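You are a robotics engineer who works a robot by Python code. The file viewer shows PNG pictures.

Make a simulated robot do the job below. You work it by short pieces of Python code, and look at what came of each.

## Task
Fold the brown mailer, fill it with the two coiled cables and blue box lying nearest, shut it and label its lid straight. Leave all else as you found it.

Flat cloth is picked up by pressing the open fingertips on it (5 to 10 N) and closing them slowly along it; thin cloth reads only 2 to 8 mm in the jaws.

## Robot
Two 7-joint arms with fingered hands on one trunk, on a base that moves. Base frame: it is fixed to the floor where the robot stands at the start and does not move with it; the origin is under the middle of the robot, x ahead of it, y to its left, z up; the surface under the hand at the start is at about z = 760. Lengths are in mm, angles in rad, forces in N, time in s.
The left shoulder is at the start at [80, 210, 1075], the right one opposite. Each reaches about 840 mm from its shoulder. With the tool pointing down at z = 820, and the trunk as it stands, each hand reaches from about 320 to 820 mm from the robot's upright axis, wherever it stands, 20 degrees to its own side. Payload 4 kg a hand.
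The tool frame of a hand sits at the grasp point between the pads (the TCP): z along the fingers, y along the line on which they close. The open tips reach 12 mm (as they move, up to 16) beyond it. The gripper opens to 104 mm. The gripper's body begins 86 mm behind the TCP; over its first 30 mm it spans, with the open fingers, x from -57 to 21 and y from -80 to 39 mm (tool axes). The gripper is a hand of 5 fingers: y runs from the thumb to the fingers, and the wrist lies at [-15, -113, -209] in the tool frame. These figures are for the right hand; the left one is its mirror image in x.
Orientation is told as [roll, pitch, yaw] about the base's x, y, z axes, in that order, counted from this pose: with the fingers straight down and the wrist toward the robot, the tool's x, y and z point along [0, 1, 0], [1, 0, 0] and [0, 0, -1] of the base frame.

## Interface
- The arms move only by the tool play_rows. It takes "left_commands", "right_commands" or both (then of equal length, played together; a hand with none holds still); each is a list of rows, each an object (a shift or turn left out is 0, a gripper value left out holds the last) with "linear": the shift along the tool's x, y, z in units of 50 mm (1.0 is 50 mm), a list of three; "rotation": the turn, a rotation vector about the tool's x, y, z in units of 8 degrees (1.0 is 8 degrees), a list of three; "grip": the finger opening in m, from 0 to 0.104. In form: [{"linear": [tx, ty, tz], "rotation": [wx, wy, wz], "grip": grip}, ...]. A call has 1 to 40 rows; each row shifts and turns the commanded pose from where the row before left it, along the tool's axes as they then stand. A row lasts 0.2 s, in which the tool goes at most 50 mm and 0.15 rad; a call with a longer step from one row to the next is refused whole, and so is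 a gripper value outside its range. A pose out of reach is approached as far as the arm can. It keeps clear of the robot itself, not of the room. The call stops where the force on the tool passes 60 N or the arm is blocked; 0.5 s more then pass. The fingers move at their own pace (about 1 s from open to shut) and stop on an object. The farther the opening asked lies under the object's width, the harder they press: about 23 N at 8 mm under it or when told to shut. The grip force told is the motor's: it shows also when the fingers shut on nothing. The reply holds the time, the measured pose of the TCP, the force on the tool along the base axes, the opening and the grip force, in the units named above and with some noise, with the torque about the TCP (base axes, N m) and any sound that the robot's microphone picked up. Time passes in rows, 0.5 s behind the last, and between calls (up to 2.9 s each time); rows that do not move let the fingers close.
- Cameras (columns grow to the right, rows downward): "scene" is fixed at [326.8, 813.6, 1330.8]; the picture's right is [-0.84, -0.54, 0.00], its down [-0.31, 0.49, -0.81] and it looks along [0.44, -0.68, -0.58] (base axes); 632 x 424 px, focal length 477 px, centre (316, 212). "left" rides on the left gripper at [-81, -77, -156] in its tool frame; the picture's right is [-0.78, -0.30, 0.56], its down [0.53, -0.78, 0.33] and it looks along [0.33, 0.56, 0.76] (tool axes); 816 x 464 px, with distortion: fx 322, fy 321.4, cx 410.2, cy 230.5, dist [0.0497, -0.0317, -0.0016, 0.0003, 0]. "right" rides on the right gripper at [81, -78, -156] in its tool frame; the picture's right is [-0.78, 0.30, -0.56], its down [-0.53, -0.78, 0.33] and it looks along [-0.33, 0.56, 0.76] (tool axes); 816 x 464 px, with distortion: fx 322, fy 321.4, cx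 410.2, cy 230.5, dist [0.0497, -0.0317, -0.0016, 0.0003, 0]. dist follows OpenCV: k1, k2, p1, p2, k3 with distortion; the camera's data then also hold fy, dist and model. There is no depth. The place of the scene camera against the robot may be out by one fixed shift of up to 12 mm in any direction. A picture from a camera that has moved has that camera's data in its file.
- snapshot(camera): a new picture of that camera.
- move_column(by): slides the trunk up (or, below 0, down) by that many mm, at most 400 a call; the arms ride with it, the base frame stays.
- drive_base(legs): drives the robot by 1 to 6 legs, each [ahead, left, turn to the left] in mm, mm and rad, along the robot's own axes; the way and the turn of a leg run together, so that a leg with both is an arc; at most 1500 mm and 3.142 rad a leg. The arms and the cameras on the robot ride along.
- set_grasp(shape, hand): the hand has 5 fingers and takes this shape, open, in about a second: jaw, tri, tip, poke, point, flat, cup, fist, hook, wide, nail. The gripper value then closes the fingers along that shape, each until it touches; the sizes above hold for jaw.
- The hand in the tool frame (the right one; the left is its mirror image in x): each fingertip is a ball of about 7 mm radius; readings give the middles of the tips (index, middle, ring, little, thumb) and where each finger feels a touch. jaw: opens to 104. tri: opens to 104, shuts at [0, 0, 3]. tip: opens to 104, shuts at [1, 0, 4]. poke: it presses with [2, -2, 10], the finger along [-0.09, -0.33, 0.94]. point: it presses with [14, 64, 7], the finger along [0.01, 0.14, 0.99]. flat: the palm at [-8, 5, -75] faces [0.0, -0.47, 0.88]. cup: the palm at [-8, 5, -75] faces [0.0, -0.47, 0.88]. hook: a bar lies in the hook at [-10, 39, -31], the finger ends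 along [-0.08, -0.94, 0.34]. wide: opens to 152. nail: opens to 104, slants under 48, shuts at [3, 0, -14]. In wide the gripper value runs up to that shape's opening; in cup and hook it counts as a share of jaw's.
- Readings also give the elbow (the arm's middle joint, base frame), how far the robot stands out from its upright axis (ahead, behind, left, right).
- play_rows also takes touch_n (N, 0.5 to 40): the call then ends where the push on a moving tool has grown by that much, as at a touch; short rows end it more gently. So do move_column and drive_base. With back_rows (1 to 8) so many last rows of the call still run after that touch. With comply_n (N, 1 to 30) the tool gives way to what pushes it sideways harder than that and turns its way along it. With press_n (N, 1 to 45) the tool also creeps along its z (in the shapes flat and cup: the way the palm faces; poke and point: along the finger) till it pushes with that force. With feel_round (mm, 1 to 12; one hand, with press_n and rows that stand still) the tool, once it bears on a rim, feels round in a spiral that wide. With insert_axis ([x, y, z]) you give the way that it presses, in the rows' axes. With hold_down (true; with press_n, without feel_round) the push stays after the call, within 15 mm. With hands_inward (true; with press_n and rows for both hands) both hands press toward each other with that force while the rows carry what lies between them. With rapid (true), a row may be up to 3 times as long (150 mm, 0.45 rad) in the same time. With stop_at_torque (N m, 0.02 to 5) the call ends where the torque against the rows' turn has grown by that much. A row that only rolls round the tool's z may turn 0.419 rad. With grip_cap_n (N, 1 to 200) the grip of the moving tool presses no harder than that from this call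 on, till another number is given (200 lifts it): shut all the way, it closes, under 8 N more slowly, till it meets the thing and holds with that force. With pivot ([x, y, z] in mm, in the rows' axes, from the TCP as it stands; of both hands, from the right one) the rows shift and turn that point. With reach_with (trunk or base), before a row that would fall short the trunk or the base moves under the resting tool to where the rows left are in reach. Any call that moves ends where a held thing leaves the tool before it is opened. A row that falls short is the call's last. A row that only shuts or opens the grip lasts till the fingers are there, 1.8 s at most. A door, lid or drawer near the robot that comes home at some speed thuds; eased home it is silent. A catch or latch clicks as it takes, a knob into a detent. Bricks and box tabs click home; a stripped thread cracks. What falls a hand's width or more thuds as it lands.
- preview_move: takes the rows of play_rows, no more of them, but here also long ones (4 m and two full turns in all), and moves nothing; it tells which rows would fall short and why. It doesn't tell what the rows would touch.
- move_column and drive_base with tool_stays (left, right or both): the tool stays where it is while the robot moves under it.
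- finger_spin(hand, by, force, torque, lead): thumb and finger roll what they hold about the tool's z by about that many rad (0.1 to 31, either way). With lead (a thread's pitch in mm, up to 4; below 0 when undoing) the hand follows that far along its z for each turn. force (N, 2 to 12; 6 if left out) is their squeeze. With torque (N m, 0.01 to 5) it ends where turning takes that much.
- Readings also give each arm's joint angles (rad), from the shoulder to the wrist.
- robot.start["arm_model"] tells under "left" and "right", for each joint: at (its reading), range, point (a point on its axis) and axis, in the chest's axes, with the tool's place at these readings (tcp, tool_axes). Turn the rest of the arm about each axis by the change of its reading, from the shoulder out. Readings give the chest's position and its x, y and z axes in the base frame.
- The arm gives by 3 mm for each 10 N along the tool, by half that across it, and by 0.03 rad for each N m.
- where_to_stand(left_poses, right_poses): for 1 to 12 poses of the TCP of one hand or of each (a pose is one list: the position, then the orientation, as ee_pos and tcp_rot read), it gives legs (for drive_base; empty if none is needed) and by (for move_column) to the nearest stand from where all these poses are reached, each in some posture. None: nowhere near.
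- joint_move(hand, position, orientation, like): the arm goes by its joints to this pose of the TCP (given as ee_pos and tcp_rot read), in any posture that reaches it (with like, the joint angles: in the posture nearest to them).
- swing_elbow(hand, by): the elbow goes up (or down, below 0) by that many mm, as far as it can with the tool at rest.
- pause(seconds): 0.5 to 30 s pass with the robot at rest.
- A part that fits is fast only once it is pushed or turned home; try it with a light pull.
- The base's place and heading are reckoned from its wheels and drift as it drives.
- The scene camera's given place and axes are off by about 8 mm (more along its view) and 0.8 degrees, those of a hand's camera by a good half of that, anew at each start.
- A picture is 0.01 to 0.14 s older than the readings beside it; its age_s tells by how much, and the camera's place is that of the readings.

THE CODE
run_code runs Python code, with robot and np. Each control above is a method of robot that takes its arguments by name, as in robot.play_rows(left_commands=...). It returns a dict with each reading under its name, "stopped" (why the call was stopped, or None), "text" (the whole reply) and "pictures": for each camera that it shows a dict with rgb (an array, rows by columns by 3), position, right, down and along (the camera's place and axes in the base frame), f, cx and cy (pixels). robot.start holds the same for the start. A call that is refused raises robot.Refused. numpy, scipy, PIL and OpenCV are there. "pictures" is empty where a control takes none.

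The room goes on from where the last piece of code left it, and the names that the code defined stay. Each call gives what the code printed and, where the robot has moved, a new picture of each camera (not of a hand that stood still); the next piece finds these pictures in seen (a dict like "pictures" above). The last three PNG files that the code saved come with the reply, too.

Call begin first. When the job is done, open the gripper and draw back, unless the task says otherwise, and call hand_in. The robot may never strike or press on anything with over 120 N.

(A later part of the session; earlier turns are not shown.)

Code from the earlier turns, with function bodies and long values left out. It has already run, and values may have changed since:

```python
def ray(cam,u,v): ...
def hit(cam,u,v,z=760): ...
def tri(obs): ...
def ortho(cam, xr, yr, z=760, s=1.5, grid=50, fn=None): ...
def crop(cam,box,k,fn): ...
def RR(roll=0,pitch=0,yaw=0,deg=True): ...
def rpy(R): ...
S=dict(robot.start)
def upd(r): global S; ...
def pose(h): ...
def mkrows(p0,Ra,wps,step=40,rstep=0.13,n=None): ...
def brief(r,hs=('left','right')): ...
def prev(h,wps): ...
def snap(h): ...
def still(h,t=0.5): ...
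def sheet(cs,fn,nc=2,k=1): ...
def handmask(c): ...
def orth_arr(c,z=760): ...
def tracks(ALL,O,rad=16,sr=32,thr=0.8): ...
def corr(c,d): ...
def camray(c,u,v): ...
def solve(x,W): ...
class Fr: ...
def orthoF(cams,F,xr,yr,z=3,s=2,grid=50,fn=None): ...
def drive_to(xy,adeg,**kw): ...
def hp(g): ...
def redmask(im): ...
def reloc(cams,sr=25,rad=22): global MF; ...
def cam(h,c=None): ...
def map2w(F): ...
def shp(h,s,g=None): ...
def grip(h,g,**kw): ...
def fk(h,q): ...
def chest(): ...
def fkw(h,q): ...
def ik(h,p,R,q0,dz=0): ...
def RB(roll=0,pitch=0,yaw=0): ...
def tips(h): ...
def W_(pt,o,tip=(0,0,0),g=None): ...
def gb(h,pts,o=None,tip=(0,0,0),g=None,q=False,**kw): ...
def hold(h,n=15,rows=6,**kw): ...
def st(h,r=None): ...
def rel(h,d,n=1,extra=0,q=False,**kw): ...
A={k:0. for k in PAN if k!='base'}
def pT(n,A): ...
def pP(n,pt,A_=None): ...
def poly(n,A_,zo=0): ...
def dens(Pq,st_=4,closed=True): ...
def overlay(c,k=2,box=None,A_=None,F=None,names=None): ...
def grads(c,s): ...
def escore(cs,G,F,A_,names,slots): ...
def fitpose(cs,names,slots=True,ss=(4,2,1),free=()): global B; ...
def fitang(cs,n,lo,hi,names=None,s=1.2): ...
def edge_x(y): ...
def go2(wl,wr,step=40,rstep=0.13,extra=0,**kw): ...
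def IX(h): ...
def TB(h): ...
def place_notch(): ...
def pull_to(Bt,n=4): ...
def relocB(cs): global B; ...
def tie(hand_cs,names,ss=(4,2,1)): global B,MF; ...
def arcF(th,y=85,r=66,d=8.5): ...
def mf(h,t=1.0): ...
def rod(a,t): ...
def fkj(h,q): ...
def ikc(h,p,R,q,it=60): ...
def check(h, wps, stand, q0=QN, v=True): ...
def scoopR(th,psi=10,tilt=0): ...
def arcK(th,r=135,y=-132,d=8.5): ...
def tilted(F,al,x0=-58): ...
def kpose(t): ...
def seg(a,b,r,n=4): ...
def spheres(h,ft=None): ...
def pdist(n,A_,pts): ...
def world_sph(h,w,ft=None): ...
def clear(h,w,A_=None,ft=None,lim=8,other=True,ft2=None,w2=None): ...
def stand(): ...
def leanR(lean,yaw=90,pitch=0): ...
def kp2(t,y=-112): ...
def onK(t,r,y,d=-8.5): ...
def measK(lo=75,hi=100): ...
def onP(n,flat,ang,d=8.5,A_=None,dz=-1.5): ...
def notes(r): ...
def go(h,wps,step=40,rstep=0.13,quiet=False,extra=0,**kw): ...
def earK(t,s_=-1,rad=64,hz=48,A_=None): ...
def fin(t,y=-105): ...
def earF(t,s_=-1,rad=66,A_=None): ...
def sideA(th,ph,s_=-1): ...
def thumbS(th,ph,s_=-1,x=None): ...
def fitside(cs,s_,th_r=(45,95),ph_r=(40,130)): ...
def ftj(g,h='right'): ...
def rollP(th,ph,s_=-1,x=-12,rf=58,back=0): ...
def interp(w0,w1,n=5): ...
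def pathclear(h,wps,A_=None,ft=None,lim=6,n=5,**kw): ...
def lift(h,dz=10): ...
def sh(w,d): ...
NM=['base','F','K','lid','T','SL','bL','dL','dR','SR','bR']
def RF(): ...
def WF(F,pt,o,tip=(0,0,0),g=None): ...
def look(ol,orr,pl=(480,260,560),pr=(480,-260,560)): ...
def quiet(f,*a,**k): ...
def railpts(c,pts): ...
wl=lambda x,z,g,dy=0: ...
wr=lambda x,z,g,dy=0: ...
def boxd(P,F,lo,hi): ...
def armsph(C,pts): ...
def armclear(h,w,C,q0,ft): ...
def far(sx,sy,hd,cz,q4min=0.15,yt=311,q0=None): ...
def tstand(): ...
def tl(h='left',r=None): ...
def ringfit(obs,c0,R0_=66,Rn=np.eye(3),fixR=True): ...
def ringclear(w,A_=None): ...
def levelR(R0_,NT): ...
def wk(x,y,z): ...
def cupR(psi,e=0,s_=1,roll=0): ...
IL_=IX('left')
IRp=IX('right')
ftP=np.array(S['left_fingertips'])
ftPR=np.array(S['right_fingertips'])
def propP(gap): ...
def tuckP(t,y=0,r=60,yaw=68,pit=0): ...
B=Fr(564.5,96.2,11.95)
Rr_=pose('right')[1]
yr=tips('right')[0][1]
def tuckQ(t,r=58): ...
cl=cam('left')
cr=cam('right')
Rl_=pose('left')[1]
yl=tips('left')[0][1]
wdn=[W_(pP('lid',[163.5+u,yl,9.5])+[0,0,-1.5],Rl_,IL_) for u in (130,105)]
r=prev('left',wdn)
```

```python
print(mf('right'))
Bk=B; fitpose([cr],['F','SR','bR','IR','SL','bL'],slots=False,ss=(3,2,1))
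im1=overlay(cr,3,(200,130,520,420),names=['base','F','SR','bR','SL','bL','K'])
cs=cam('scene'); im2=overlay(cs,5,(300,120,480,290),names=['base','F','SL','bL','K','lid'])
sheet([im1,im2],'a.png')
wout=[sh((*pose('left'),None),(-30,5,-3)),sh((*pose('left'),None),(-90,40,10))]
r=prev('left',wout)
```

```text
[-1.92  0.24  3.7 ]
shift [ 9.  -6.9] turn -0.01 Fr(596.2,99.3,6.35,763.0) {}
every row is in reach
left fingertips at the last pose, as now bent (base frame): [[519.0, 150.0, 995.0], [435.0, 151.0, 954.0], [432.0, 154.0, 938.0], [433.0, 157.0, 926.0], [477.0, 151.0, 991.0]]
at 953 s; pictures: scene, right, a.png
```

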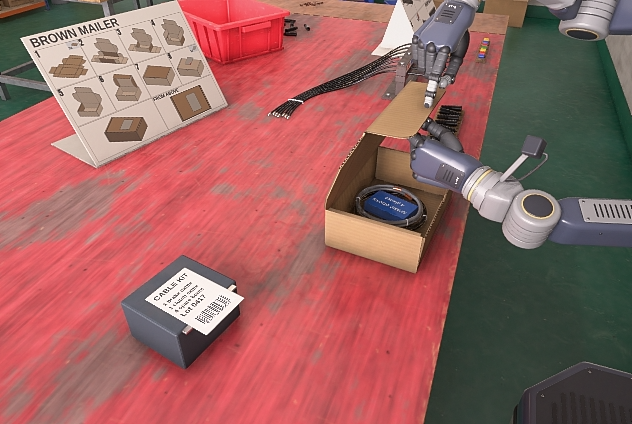

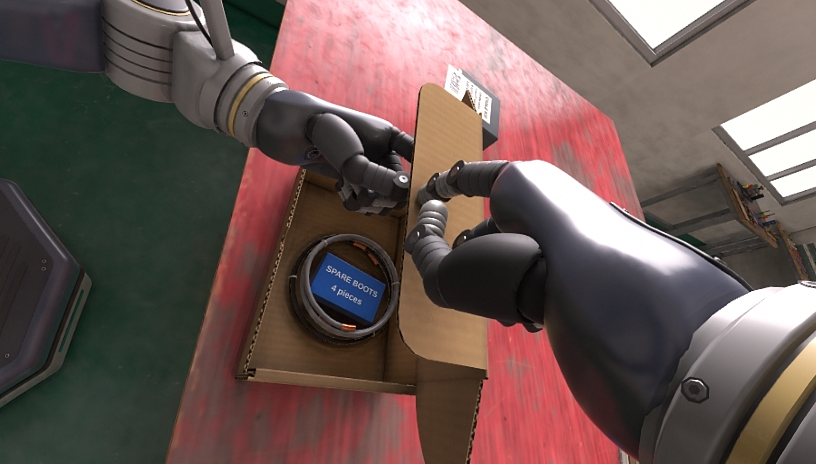

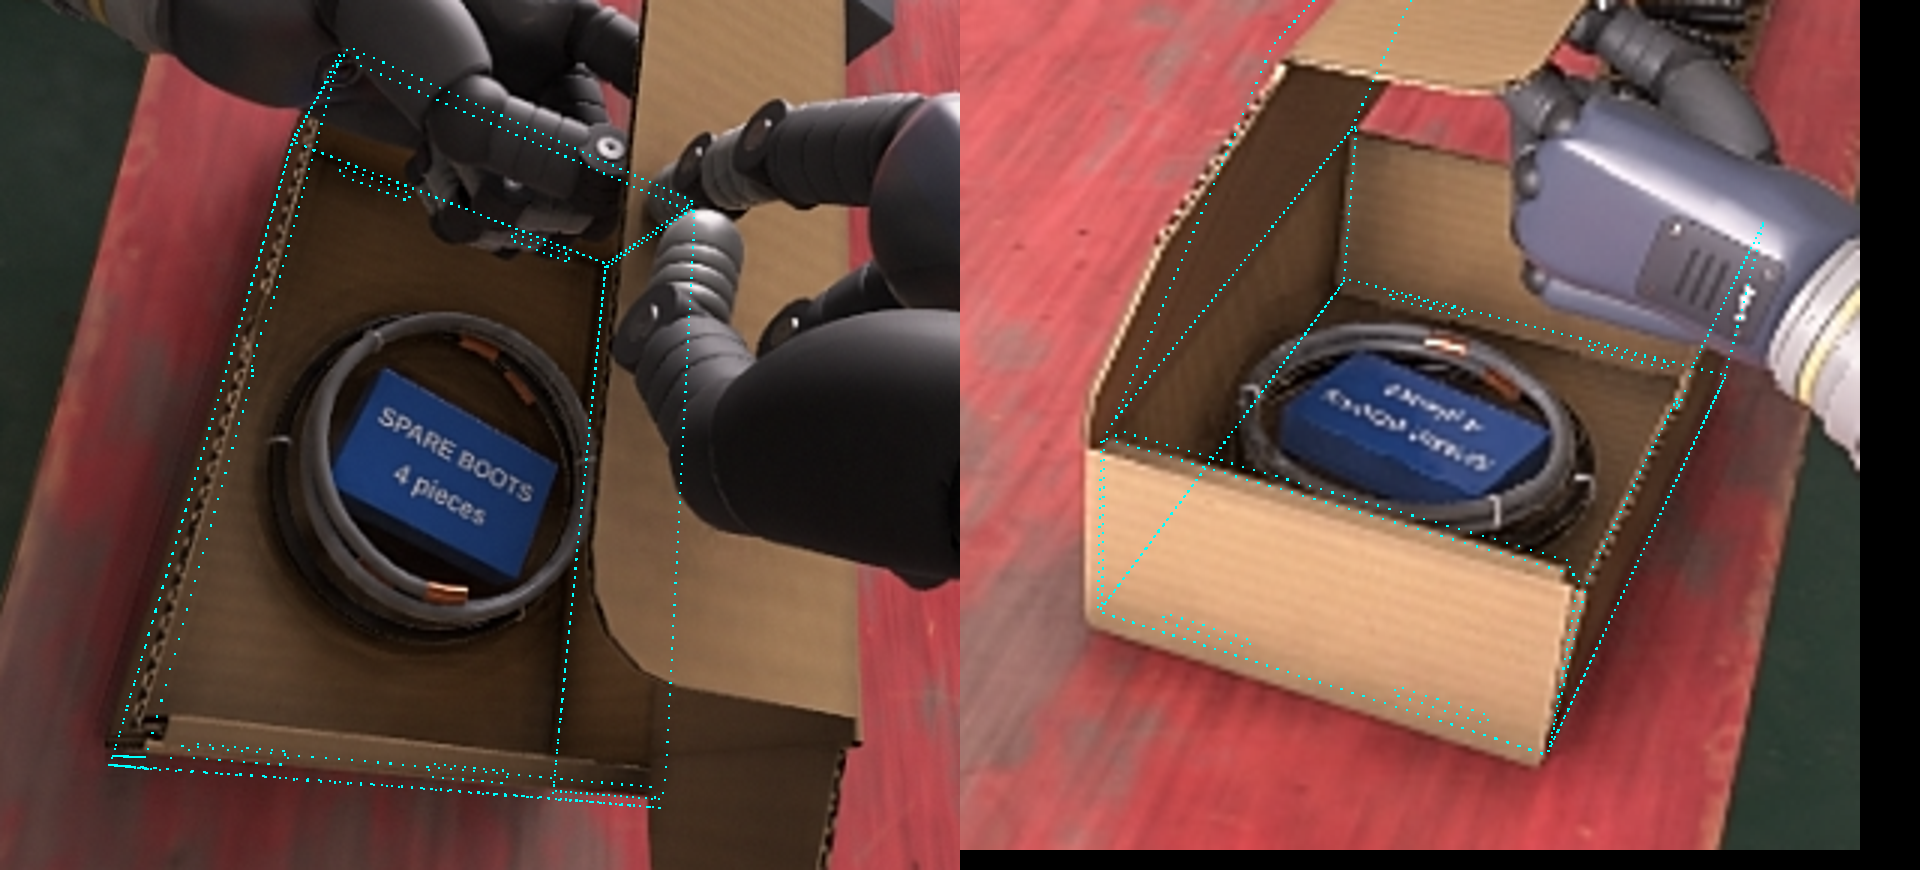

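```python
r=go('left',wout,step=12); st('left',r); st('right')
B=Fr(594,103,6.35); cr=cam('right'); cl=cam('left'); A.update(lid=21,T=72)
fitpose([cl,cr],NM,slots=False,ss=(3,2,1),free=('lid','T'))
yr=tips('right')[0][1]; Rr_=pose('right')[1]
def fingerAt(al,t,r=58,y=None): return pP('T',[327+r,yr if y is None else y,-8.5],{**A,'lid':al,'T':t})+[0,0,-1.5]
print(fingerAt(A['lid'],A['T']),tips('right')[0])
off=tips('right')[0]-fingerAt(A['lid'],A['T']); a0=A['lid']; t0=A['T']
for k in (0.5,1.0):
    r=go('right',[W_(fingerAt(a0+3*k,t0+(96-t0)*k)+off,Rr_,IX('right'))],step=4); st('right',r)
cr=cam('right'); cl=cam('left'); A.update(lid=a0+3,T=95)
fitpose([cl,cr],NM,slots=False,ss=(3,2,1),free=('lid','T'))
sheet([overlay(cl,1.2,names=NM),overlay(cr,1.2,names=NM)],'a.png',nc=1)
```

```text
L tcp [-121.5   25.6  209.7] rpy [-98.3  -7.8  31.7] F [ 0.6 -0.5 -0.4] g 96.0 0.0 idx [-72.1  58.2 231.5] thb [-113.    65.6  227.6]
R tcp [-38.9 -69.6 239.8] rpy [ 0.2 -0.1 74.6] F [-0.8  0.5  2.8] g 96.0 0.1 idx [-36.   -6.7 240.3] thb [-47.  -36.4 267. ]
shift [0.7 0.4] turn -1.4 Fr(594.6,103.5,4.95,763.0) {'lid': np.float64(21.1), 'T': np.float64(70.2)}
[-30.36204862 -11.83868129 239.83360888] [-34.63817734 -11.83868129 240.31699641]
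R tcp [-41.7 -74.6 223.2] rpy [ 0.2 -0.2 76.1] F [-1.1 -0.2  3.6] g 0.2 0.0 idx [-40.9  -9.8 222.6] thb [-50.7 -41.6 250.4]
  > right_touch: [[10.7, 68.3, 5.6], -, -, -, -]
R tcp [-40.6 -76.7 211.3] rpy [ 0.1 -0.3 76.2] F [-1.8  0.9  3. ] g 0.2 0.2 idx [-39.9 -11.9 210.8] thb [-49.7 -43.8 238.6]
  > right_touch: [[10.8, 69.8, 5.1], -, -, -, -]
shift [-1.9  1.1] turn 1.24 Fr(592.6,104.4,6.20,763.0) {'lid': np.float64(24.6), 'T': np.float64(94.0)}
at 958 s; pictures: scene, right, left, a.png
```

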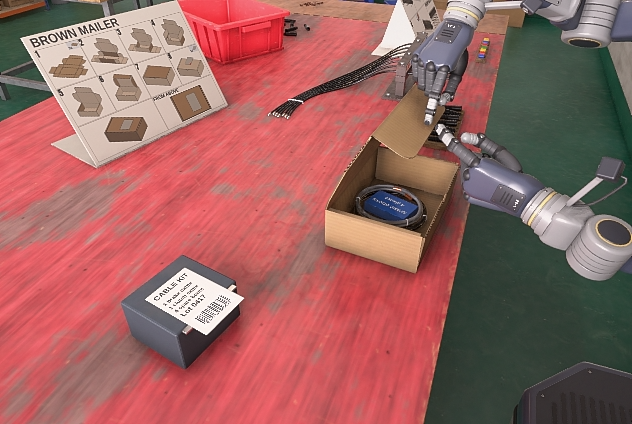

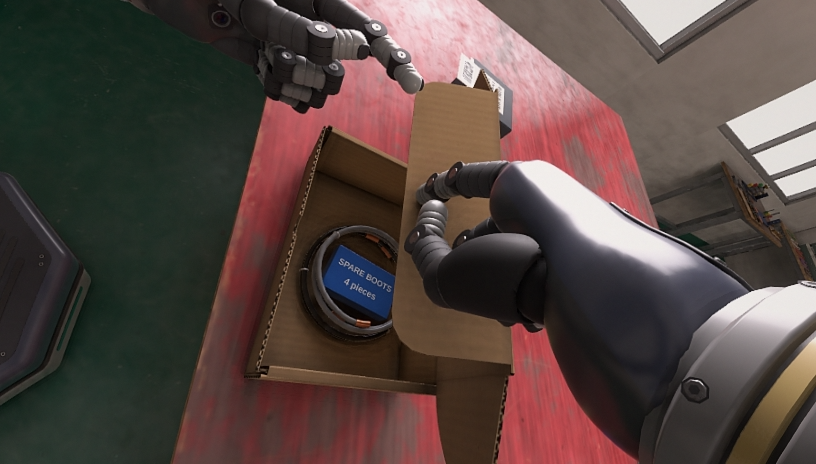

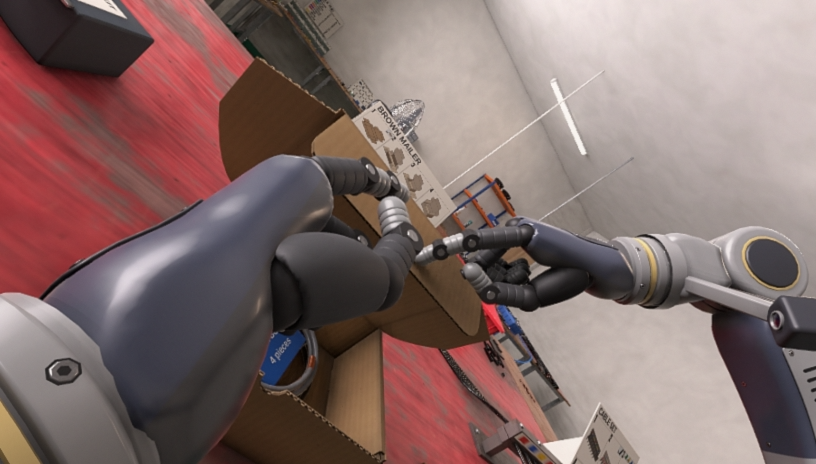

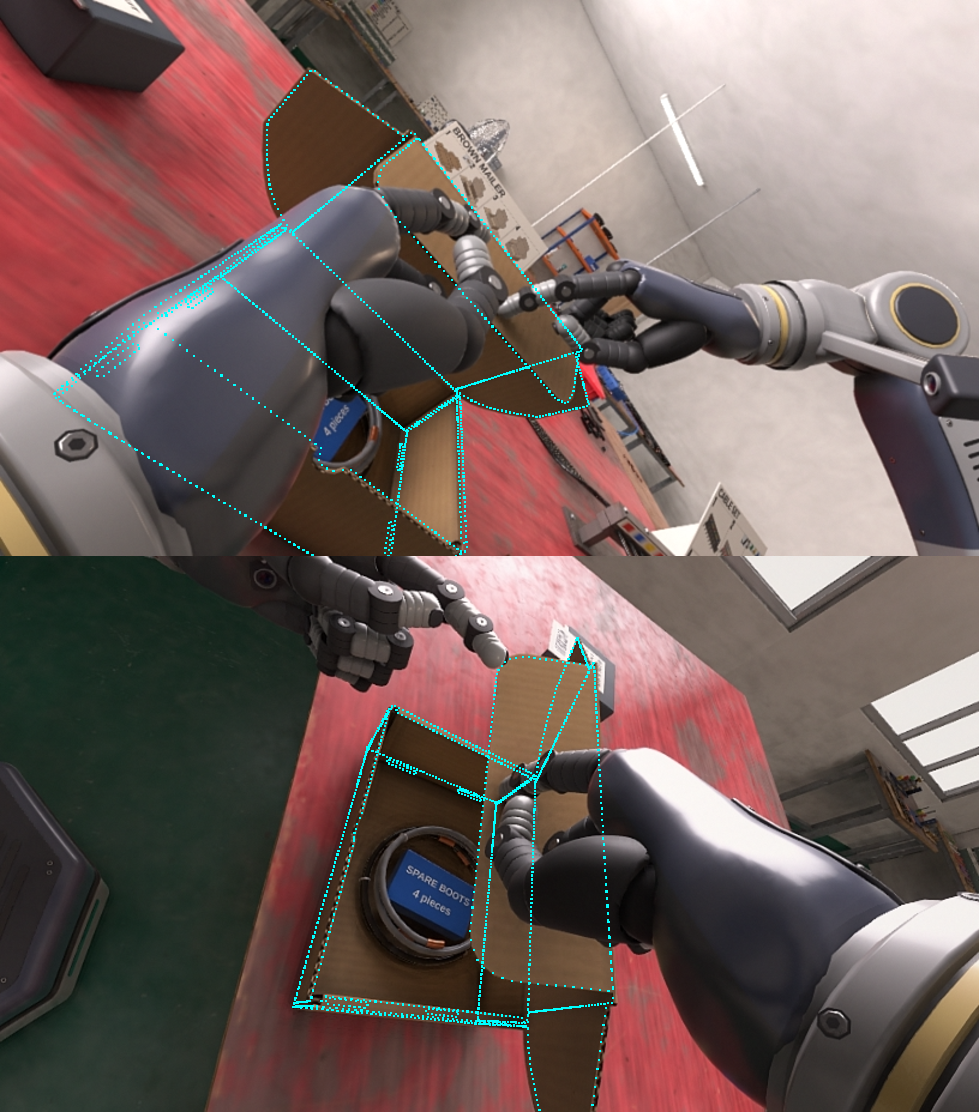

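```python
r=go('left',[sh((*pose('left'),None),(-40,50,10))],step=20); st('left',r)
off=tips('right')[0]-fingerAt(A['lid'],A['T'])
r=go('right',[W_(fingerAt(a,t)+off,Rr_,IX('right')) for a,t in [(21,80),(16,66),(10,55),(8,40)]],step=8); st('right',r)
gb('right',[(-40,-150,320)],RB(0,0,70))
w=W_((-110,230,220),(0,0,-65))
r=upd(robot.joint_move(hand='left',position=list(w[0]),orientation=list(rpy(w[1])),like=[1.0,1.2,-1.0,1.7,1.3,-1.5,0])); st('left',r); print(S['left_joint angles'])
cl=cam('left',still('left')); cr=cam('right'); A.update(lid=10,T=60)
fitpose([cl,cr],NM,slots=False,ss=(4,3,2,1),free=('lid','T'))
sheet([overlay(cl,1.2,names=NM),overlay(cr,1.2,names=NM)],'a.png',nc=1); print(stand())
```

```text
L tcp [-159.5   68.5  219.8] rpy [-98.3  -7.7  31.8] F [-0.3  0.6  0.4] g 96.0 0.1 idx [-110.2  101.3  241.5] thb [-151.1  108.6  237.6]
R tcp [ 26.5 -77.3 285.5] rpy [ 0.3  0.5 74.2] F [-0.1  0.2 -0.1] g 96.1 0.0 idx [ 29.4 -12.6 284.3] thb [ 18.8 -43.9 312.5]
R tcp [ -40.4 -151.   318.9] rpy [ 0.1  0.1 69.9] F [ 0.5 -0.8 -0.3] g 96.1 0.0 idx [-32.6 -86.7 318.1] thb [ -45.8 -117.2  346. ]
Traceback (most recent call last):
  File "code155", line 6, in <module>
    r=upd(robot.joint_move(hand='left',position=list(w[0]),orientation=list(rpy(w[1])),like=[1.0,1.2,-1.0,1.7,1.3,-1.5,0])); st('left',r); print(S['left_joint angles'])
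          ~~~~~~~~~~~~~~~~^^^^^^^^^^^^^^^^^^^^^^^^^^^^^^^^^^^^^^^^^^^^^^^^^^^^^^^^^^^^^^^^^^^^^^^^^^^^^^^^^^^^^^^^^^^^^^^^
Refused: it found no way there; nothing moved
at 964 s; pictures: scene, right, left
```

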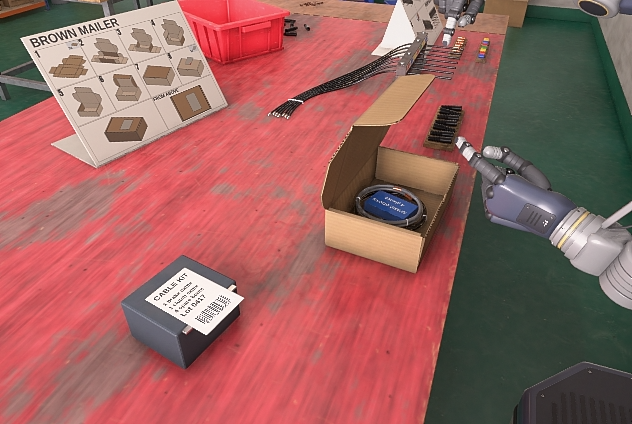

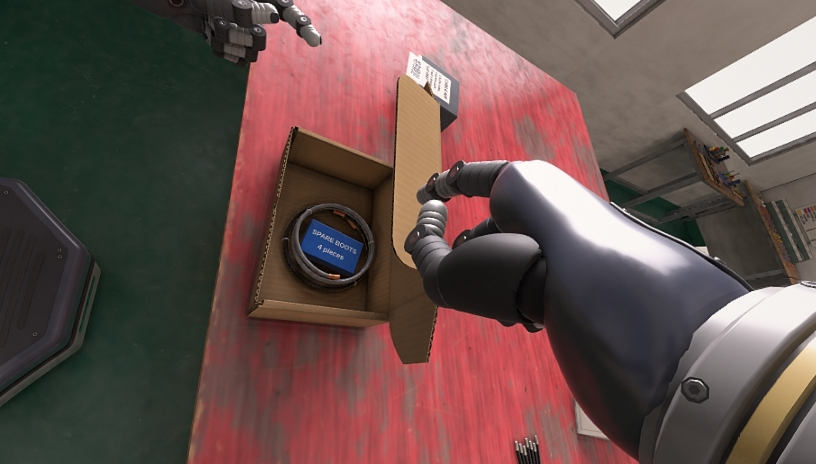

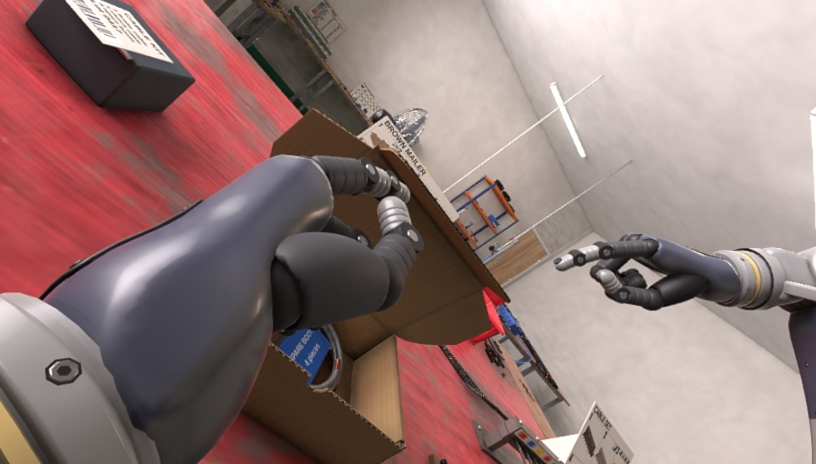

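```python
print(S['left_joint angles'],B.l(S['left_elbow']).round())
wps=[W_((-130,150,230),interp((*pose('left'),),W_((0,0,0),(0,0,-65)),2)[0][1]),W_((-110,230,220),(0,0,-65))]
pathclear('left',wps,ft=ftP,lim=15); r=prev('left',wps)
if 'every row' in r['text']:
    r=go('left',wps,step=25); st('left',r); print(S['left_joint angles'],B.l(S['left_elbow']).round())
    cl=cam('left',still('left')); cr=cam('right'); A.update(lid=10,T=60)
    fitpose([cl,cr],NM,slots=False,ss=(4,3,2,1),free=('lid','T'))
    sheet([overlay(cl,1.2,names=NM),overlay(cr,1.2,names=NM)],'a.png',nc=1); print(stand())
```

```text
[1.325, -0.508, -0.878, 1.988, 1.377, -1.018, -0.065] [-591.    5.  122.]
0 {}
1 {}
every row is in reach
left fingertips at the last pose, as now bent (base frame): [[477.0, 261.0, 984.0], [462.0, 333.0, 1041.0], [473.0, 343.0, 1047.0], [484.0, 348.0, 1051.0], [458.0, 286.0, 1011.0]]
L tcp [-110.3  230.6  221. ] rpy [  0.2   0.  -64.6] F [ 0.7 -0.8 -0.4] g 96.0 0.0 idx [-96.2 169.1 220.7] thb [-113.6  195.4  248.2]
[0.89, 1.34, -1.035, 1.328, 1.688, -1.587, -0.822] [-411.  406.  296.]
shift [-0.5 -1.5] turn -0.33 Fr(592.2,102.9,5.87,763.0) {'lid': np.float64(12.0), 'T': np.float64(67.2)}
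(np.float64(-610.4432401015861), np.float64(-61.91252061735919), np.float64(5.876984556953342), 1137.3)
at 970 s; pictures: scene, left, a.png
```

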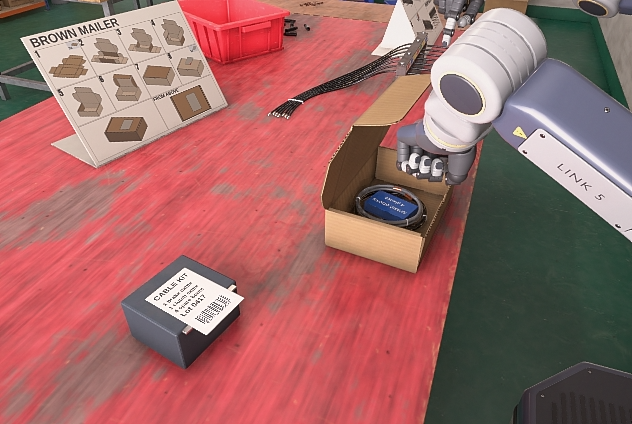

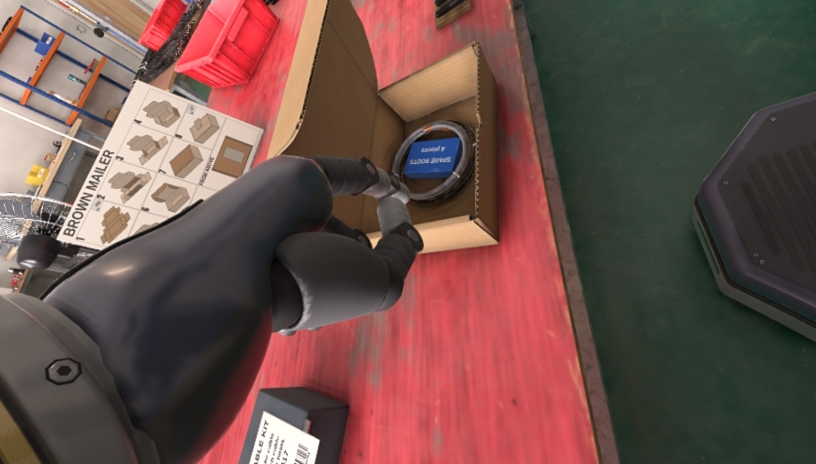

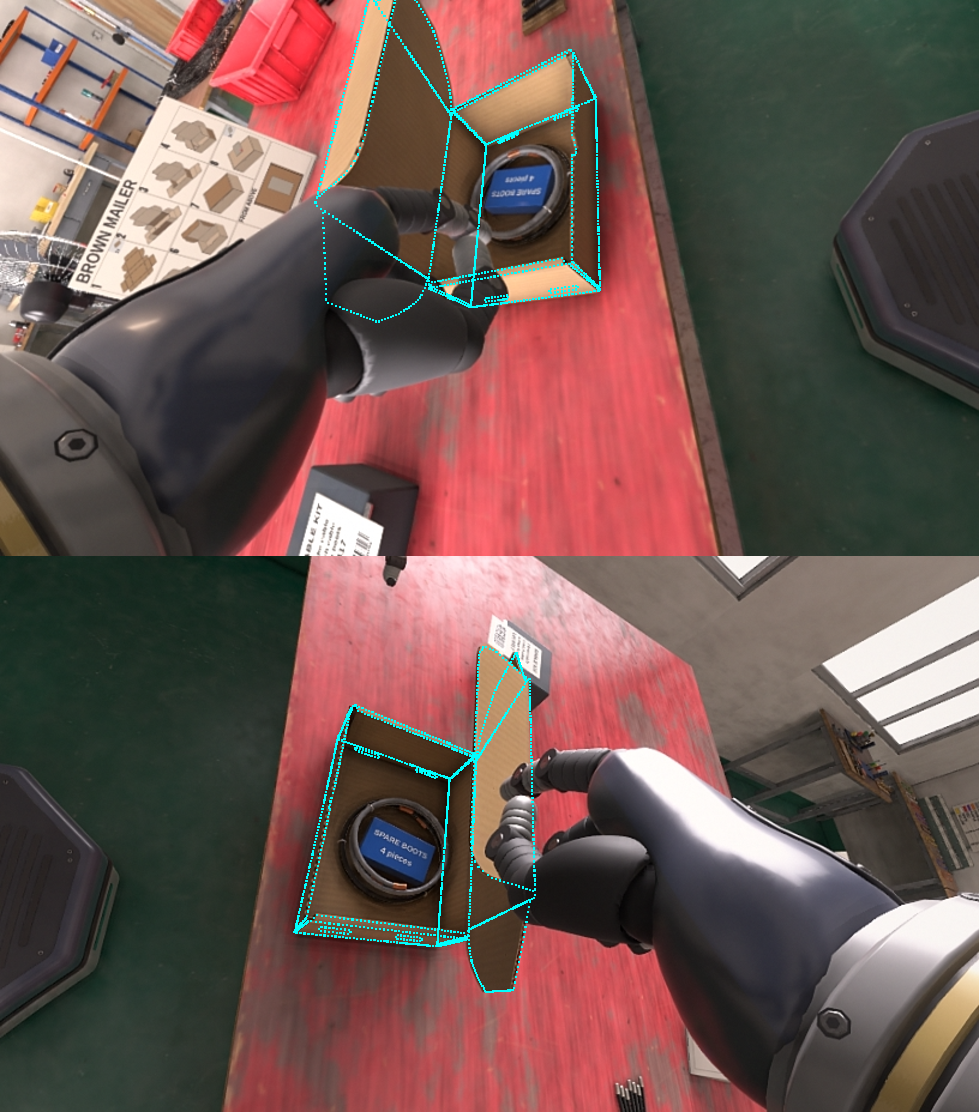

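```python
def dustP(t,s_=-1,u=64,d=52,al=None,pit=-28):
    n='dR' if s_<0 else 'dL'; A2={**A,n:t}
    if al is not None: A2['lid']=al
    p=pP(n,[163.5+u,s_*(117.3+d),-8.5],A2)+[0,0,-1.5]
    yaw=np.interp(t,[0,60,130],[92,85,68])
    return W_(p,RB(0,pit,-s_*yaw),IRp*[-s_,1,1])
IRp=np.array([14,64.5,-0.5])
best=[]
for yaw in (-10,-25,-40,-55,-70):
  for x in (-5,8):
    w2=W_((x,-12,36),(0,0,yaw)); nm,P2,r2=world_sph('left',w2,ftj(20,'left'))
    dw={n:round(min((pdist(n,{**A,'lid':al,'dR':t},P2)-r2).min() for al in (12,) for t in (90,128))) for n in ('F','lid','T','IL','dL','dR')}
    print(yaw,x,dw)
w2=W_((0,-12,36),(0,0,-40))
for t in (-8,0,30,60,90,110,128): print(t,B.l(dustP(t)[0]).round(),clear('right',dustP(t),{'dR':max(t,0)},ft=ftPR,w2=w2,ft2=ftj(20,'left')))
for sd in ((-520,-10,0,1120),(-490,-10,0,1100)):
    check('right',[dustP(t) for t in (0,60,90,128)],sd,q0=np.array(S['right_joint angles'])); check('left',[w2],sd,q0=np.array(S['left_joint angles']))
orthoF(cr,B,(-100,100),(-130,130),z=25,s=3.2,grid=25,fn='a.png')
```

```text
-10 -5 {'F': 28, 'lid': 30, 'T': 41, 'IL': 86, 'dL': 89, 'dR': 35}
-10 8 {'F': 40, 'lid': 17, 'T': 30, 'IL': 86, 'dL': 83, 'dR': 37}
-25 -5 {'F': 30, 'lid': 22, 'T': 31, 'IL': 95, 'dL': 91, 'dR': 29}
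-25 8 {'F': 42, 'lid': 10, 'T': 18, 'IL': 95, 'dL': 87, 'dR': 30}
-40 -5 {'F': 33, 'lid': 19, 'T': 12, 'IL': 91, 'dL': 89, 'dR': 24}
-40 8 {'F': 46, 'lid': 6, 'T': -1, 'IL': 91, 'dL': 78, 'dR': 24}
-55 -5 {'F': 40, 'lid': 18, 'T': -12, 'IL': 85, 'dL': 62, 'dR': 23}
-55 8 {'F': 52, 'lid': 5, 'T': -24, 'IL': 85, 'dL': 50, 'dR': 21}
-70 -5 {'F': 48, 'lid': 17, 'T': -37, 'IL': 81, 'dL': 33, 'dR': 25}
-70 8 {'F': 61, 'lid': 4, 'T': -44, 'IL': 81, 'dL': 20, 'dR': 20}
-8 [ 104. -224.  114.] {'idxT-dR': 7}
0 [  97. -225.  113.] {'idx-dR': 2, 'idxT-dR': 0}
30 [  67. -224.  107.] {'idx-dR': 3, 'idxT-dR': 0}
60 [  41. -208.  103.] {'idx-dR': 3, 'idxT-dR': 0}
90 [  23. -184.  101.] {'idx-dR': 3, 'idxT-dR': 0}
110 [  18. -166.  101.] {'idx-dR': 2, 'idxT-dR': 0}
128 [  19. -150.  102.] {'idx-dR': 1, 'idxT-dR': 0}
  err 57 margin 0.00 [ 0.3   1.44 -0.58  0.03  1.62 -1.83 -1.99] elbow [-164. -321.  303.]
  err 0 margin 0.43 [ 0.72  1.06 -0.94  0.85  1.92 -1.58 -1.5 ] elbow [-260. -402.  200.]
  err 0 margin 0.60 [ 0.84  0.94 -1.    1.14  1.85 -1.4  -1.32] elbow [-298. -409.  172.]
  err 0 margin 0.78 [ 0.88  0.82 -1.02  1.38  1.68 -1.23 -1.1 ] elbow [-321. -396.  144.]
  err 0 margin 0.91 [ 0.46  1.   -1.38  1.54  0.8  -1.09  0.32] elbow [-227.  328.  192.]
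  err 0 margin 0.23 [ 0.54  1.26 -0.89  0.45  1.96 -1.77 -1.68] elbow [-179. -380.  234.]
  err 0 margin 0.47 [ 0.85  1.06 -1.05  1.05  1.99 -1.54 -1.41] elbow [-256. -425.  181.]
  err 0 margin 0.61 [ 0.96  0.93 -1.07  1.31  1.88 -1.39 -1.23] elbow [-291. -424.  151.]
  err 0 margin 0.77 [ 0.99  0.81 -1.07  1.53  1.68 -1.24 -1.01] elbow [-311. -407.  123.]
  err 0 margin 0.86 [ 0.51  1.04 -1.44  1.68  0.8  -1.15  0.43] elbow [-197.  341.  184.]
at 970 s; pictures: a.png
```

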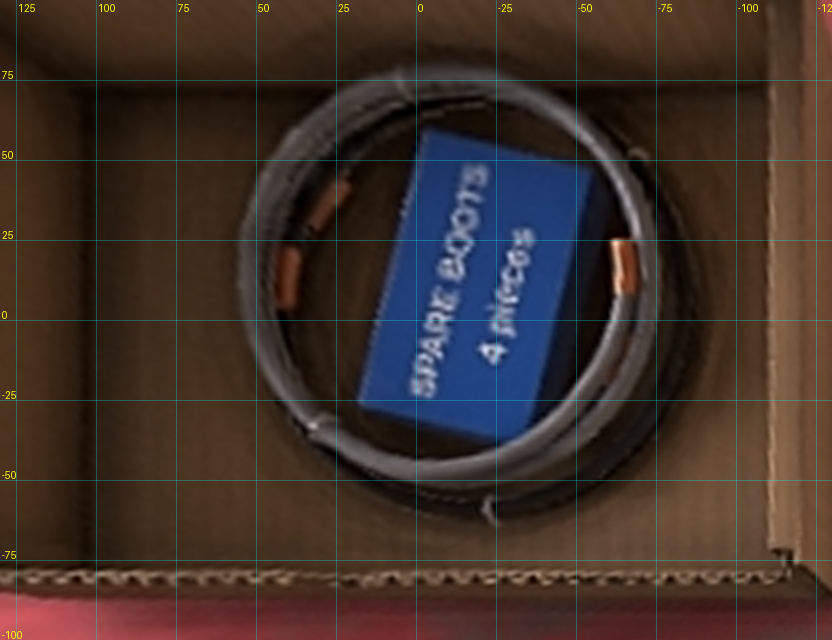

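```python
go2([W_((-210,200,230),(0,0,-35))],[W_((-170,-330,260),(0,0,60))])
drive_to(B.w([-485,-10,0])[:2],B.a); r=upd(robot.move_column(by=-30)); print(stand(),tstand())
shp('left','jaw',16)
gb('left',[(-70,60,170)],RB(0,0,-35))
cl=cam('left',still('left')); cr=cam('right'); fitpose([cl,cr],NM,slots=False,ss=(4,3,2,1),free=('lid','T'))
sheet([overlay(cl,1.2,names=NM),overlay(cr,1.2,names=NM)],'a.png',nc=1)
hp_=[W_((-35,-20,120),(0,0,-25)),W_((0,-22,70),(0,0,-25)),W_((11,-22,42),(0,0,-25))]
pathclear('left',hp_,ft=ftj(16,'left'),lim=15); r=prev('left',hp_)
```

```text
L tcp [-211.9  199.9  230.5] rpy [  0.1   0.1 -35.3] F [ 0.1 -0.2  0.3] g 96.0 0.1 idx [-169.5  153.1  230.2] thb [-197.5  167.6  257.7]
R tcp [-171.7 -331.5  258.4] rpy [ 0.2 -0.1 60.2] F [-0.1 -1.   0.1] g 96.1 0.1 idx [-153.2 -269.4  257.7] thb [-171.3 -297.3  285.6]
[103.4, 41.3, 0.103] None
(np.float64(-486.29839821811817), np.float64(-10.134743205338543), np.float64(0.0328150466189463), 1112.3) (array([-361.,  120.]), np.float64(-6.0), 1112.3)
left jaw 16 [[-6.0, 15.0, 4.1], [10.7, 15.2, 3.9], [27.6, 16.5, 0.4], [43.0, 17.9, -11.6], [0.3, -16.1, 2.2]] 17.3
L tcp [-68.5  60.4 170.8] rpy [  0.1   0.1 -34.8] F [-0.1 -0.2  1.2] g 17.3 0.1 idx [-59.6  46.9 166.7] thb [-81.5  69.9 168.6]
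shift [2.6 1.8] turn 0.22 Fr(594.6,104.9,6.09,763.0) {'lid': np.float64(11.6), 'T': np.float64(66.9)}
0 {'idx-T': 14, 'mid-T': 3, 'ring-T': 0, 'lit-T': 3, 'palm-T': -7}
1 {'wrist-T': 9, 'lit-lid': 12}
2 {'lit-lid': 6, 'wrist-T': 11, 'ring-lid': 12, 'palm-lid': 12, 'lit-K': 10, 'ring-K': 13}
every row is in reach
left fingertips at the last pose, as now bent (base frame): [[619.0, 73.0, 800.0], [625.0, 89.0, 800.0], [632.0, 105.0, 804.0], [638.0, 118.0, 816.0], [592.0, 89.0, 802.0]]
at 981 s; pictures: scene, right, left, a.png
```

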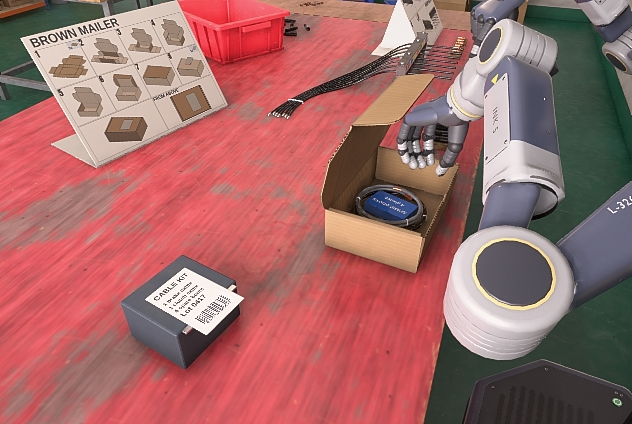

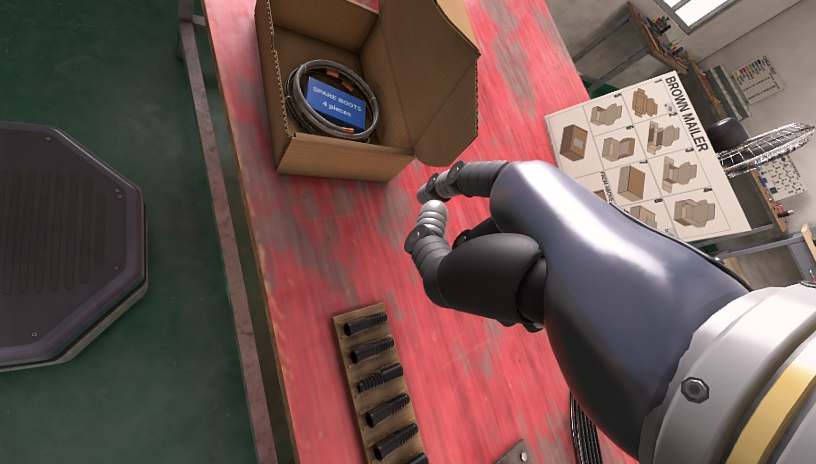

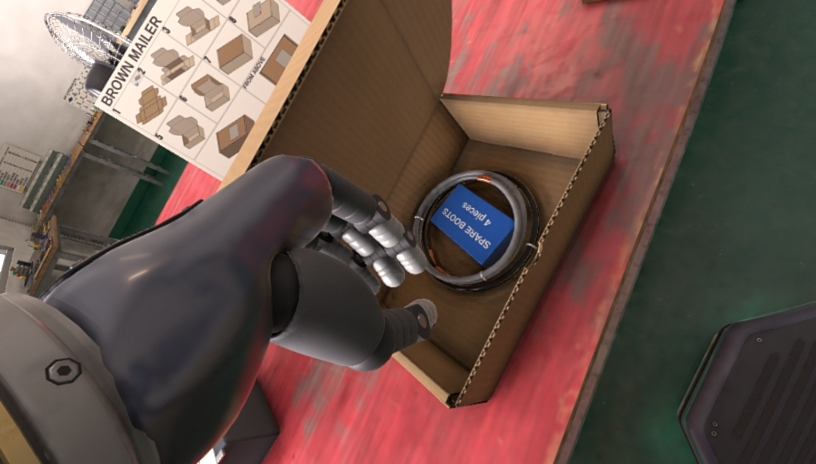

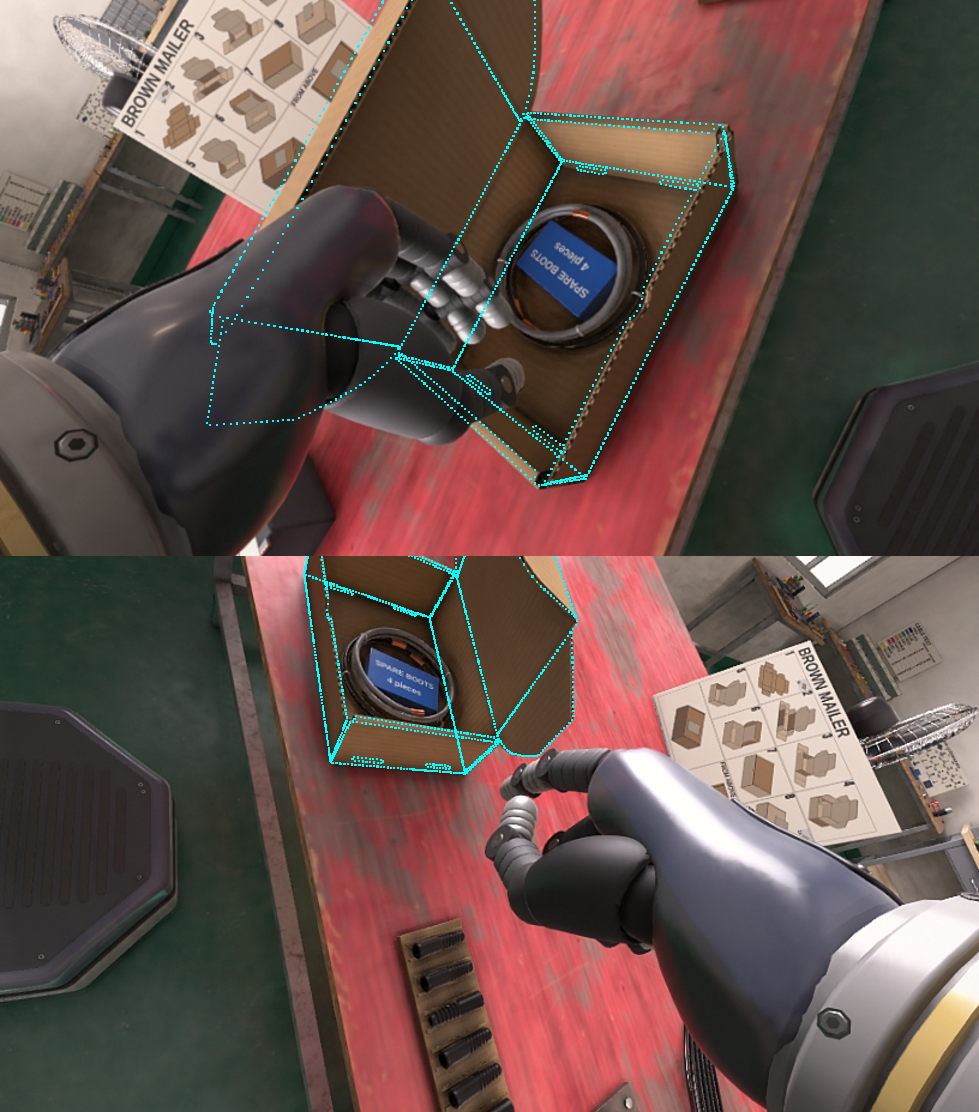

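```python
hp_=[W_((-75,0,115),(0,0,-25)),W_((-35,-20,75),(0,0,-25)),W_((-3,-22,52),(0,0,-25)),W_((10,-22,42),(0,0,-25))]
pathclear('left',hp_,ft=ftj(16,'left'),lim=15)
r=go('left',hp_,step=20); st('left',r)
gb('left',[(10,-22,28)],RB(0,0,-25),step=3,touch_n=3)
hold('left',18)
def dustP(t,s_=-1,u=64,d=52,al=None,pit=-28):
    n='dR' if s_<0 else 'dL'; A2={**A,n:t}
    if al is not None: A2['lid']=al
    p=pP(n,[163.5+u,s_*(117.3+d),-8.5],A2)+[0,0,-1.5]
    yaw=np.interp(t,[0,60,130],[86,82,68])
    return W_(p,RB(0,pit,-s_*yaw),IRp*[-s_,1,1])
w0=dustP(-8)
apr=[sh(w0,(-70,-75,50)),sh(w0,(4,-45,5)),w0]
pathclear('right',apr,ft=ftPR,lim=10)
r=prev('right',apr+[dustP(t) for t in (30,60,90,125)])
```

```text
0 {'mid-T': 10, 'ring-T': 6, 'lit-T': 7, 'palm-T': 1}
1 {}
2 {}
3 {'lit-lid': 7, 'lit-K': 11, 'ring-lid': 13, 'ring-K': 14, 'palm-lid': 13}
L tcp [  8.4 -22.9  40.1] rpy [ -0.    0.2 -25.4] F [0.5 1.  0.2] g 17.3 0.1 idx [ 19.4 -34.7  36. ] thb [ -6.  -15.7  37.9]
L tcp [ 11.7 -23.4  32.9] rpy [  0.    0.2 -24.9] F [-0.   0.6 -1.1] g 18.2 0.1 idx [ 22.8 -35.2  28.7] thb [ -3.2 -17.2  30.3]
  STOPPED: stopped in row 5 (left hand): the force on the tool changed by as much as was asked; the c
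L tcp [ 11.1 -22.7  31.9] rpy [ -0.2  -0.2 -24.9] F [-0.9  1.1 19.5] g 15.0 0.0 idx [ 22.2 -34.5  27.9] thb [ -2.8 -16.5  28. ]
  > left_mean force: [-2.31, 1.45, 16.51]
  > left_still pressing with: 18
  > left_touch: [[-9.2, 16.5, 12.0], -, -, -, [-3.2, -17.6, 12.0]]
0 {}
1 {}
2 {}
every row is in reach
right fingertips at the last pose, as now bent (base frame): [[632.0, 14.0, 894.0], [632.0, -78.0, 912.0], [646.0, -87.0, 916.0], [657.0, -92.0, 919.0], [619.0, -26.0, 903.0]]
at 987 s; pictures: scene, left
```

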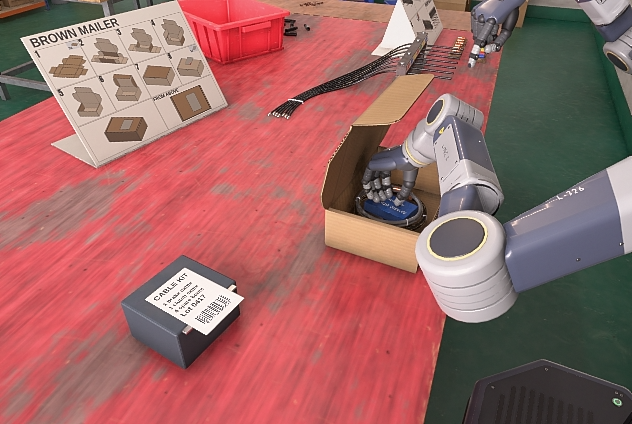

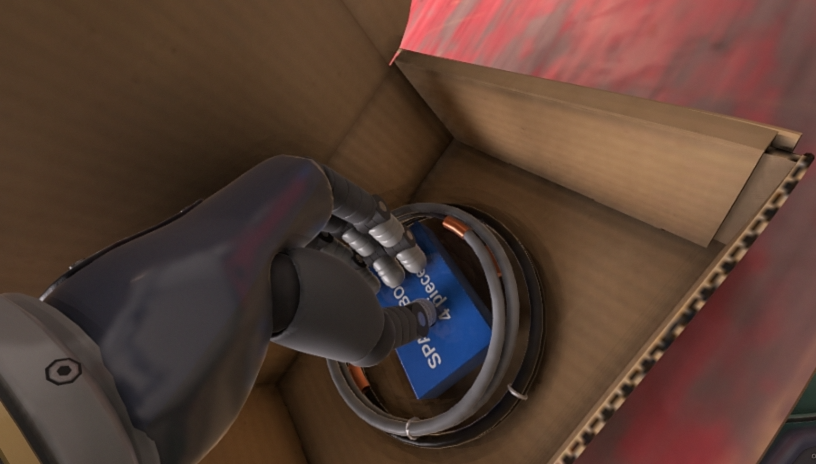

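```python
r=go('right',apr,step=25); st('right',r); print(B.l(S['right_elbow']).round())
r=go('right',[dustP(t,al=a) for t,a in ((0,12),(12,14),(25,15),(38,15),(50,15))],step=5,rstep=0.06); st('right',r)
cr=cam('right'); cl=cam('left'); A.update(dR=45,lid=16); Bk=B
fitpose([cr,cl],NM,slots=False,ss=(3,2,1),free=('lid','dR')); B=Bk
sheet([overlay(cl,1.2,names=NM),overlay(cr,1.2,names=NM)],'a.png',nc=1)
```

```text
R tcp [  99.6 -224.7  113.7] rpy [ -0.  -28.1  86. ] F [ 0.3 -0.4 -0.1] g 96.1 0.1 idx [  88.8 -167.8  142.7] thb [  83.9 -210.   151.7]
[-198. -391.  221.]
R tcp [  44.4 -216.8  101.5] rpy [  0.3 -27.7  82. ] F [ 3.1 -2.5 -0.4] g 96.1 0.0 idx [  39.2 -161.6  130.2] thb [  29.9 -200.8  139.5]
  > right_touch: [[18.4, 66.9, 4.9], -, -, -, -]
shift [-5.2  4. ] turn 0.16 Fr(589.0,108.4,6.25,763.0) {'lid': np.float64(16.3), 'dR': np.float64(43.3)}
at 994 s; pictures: scene, right, a.png
```

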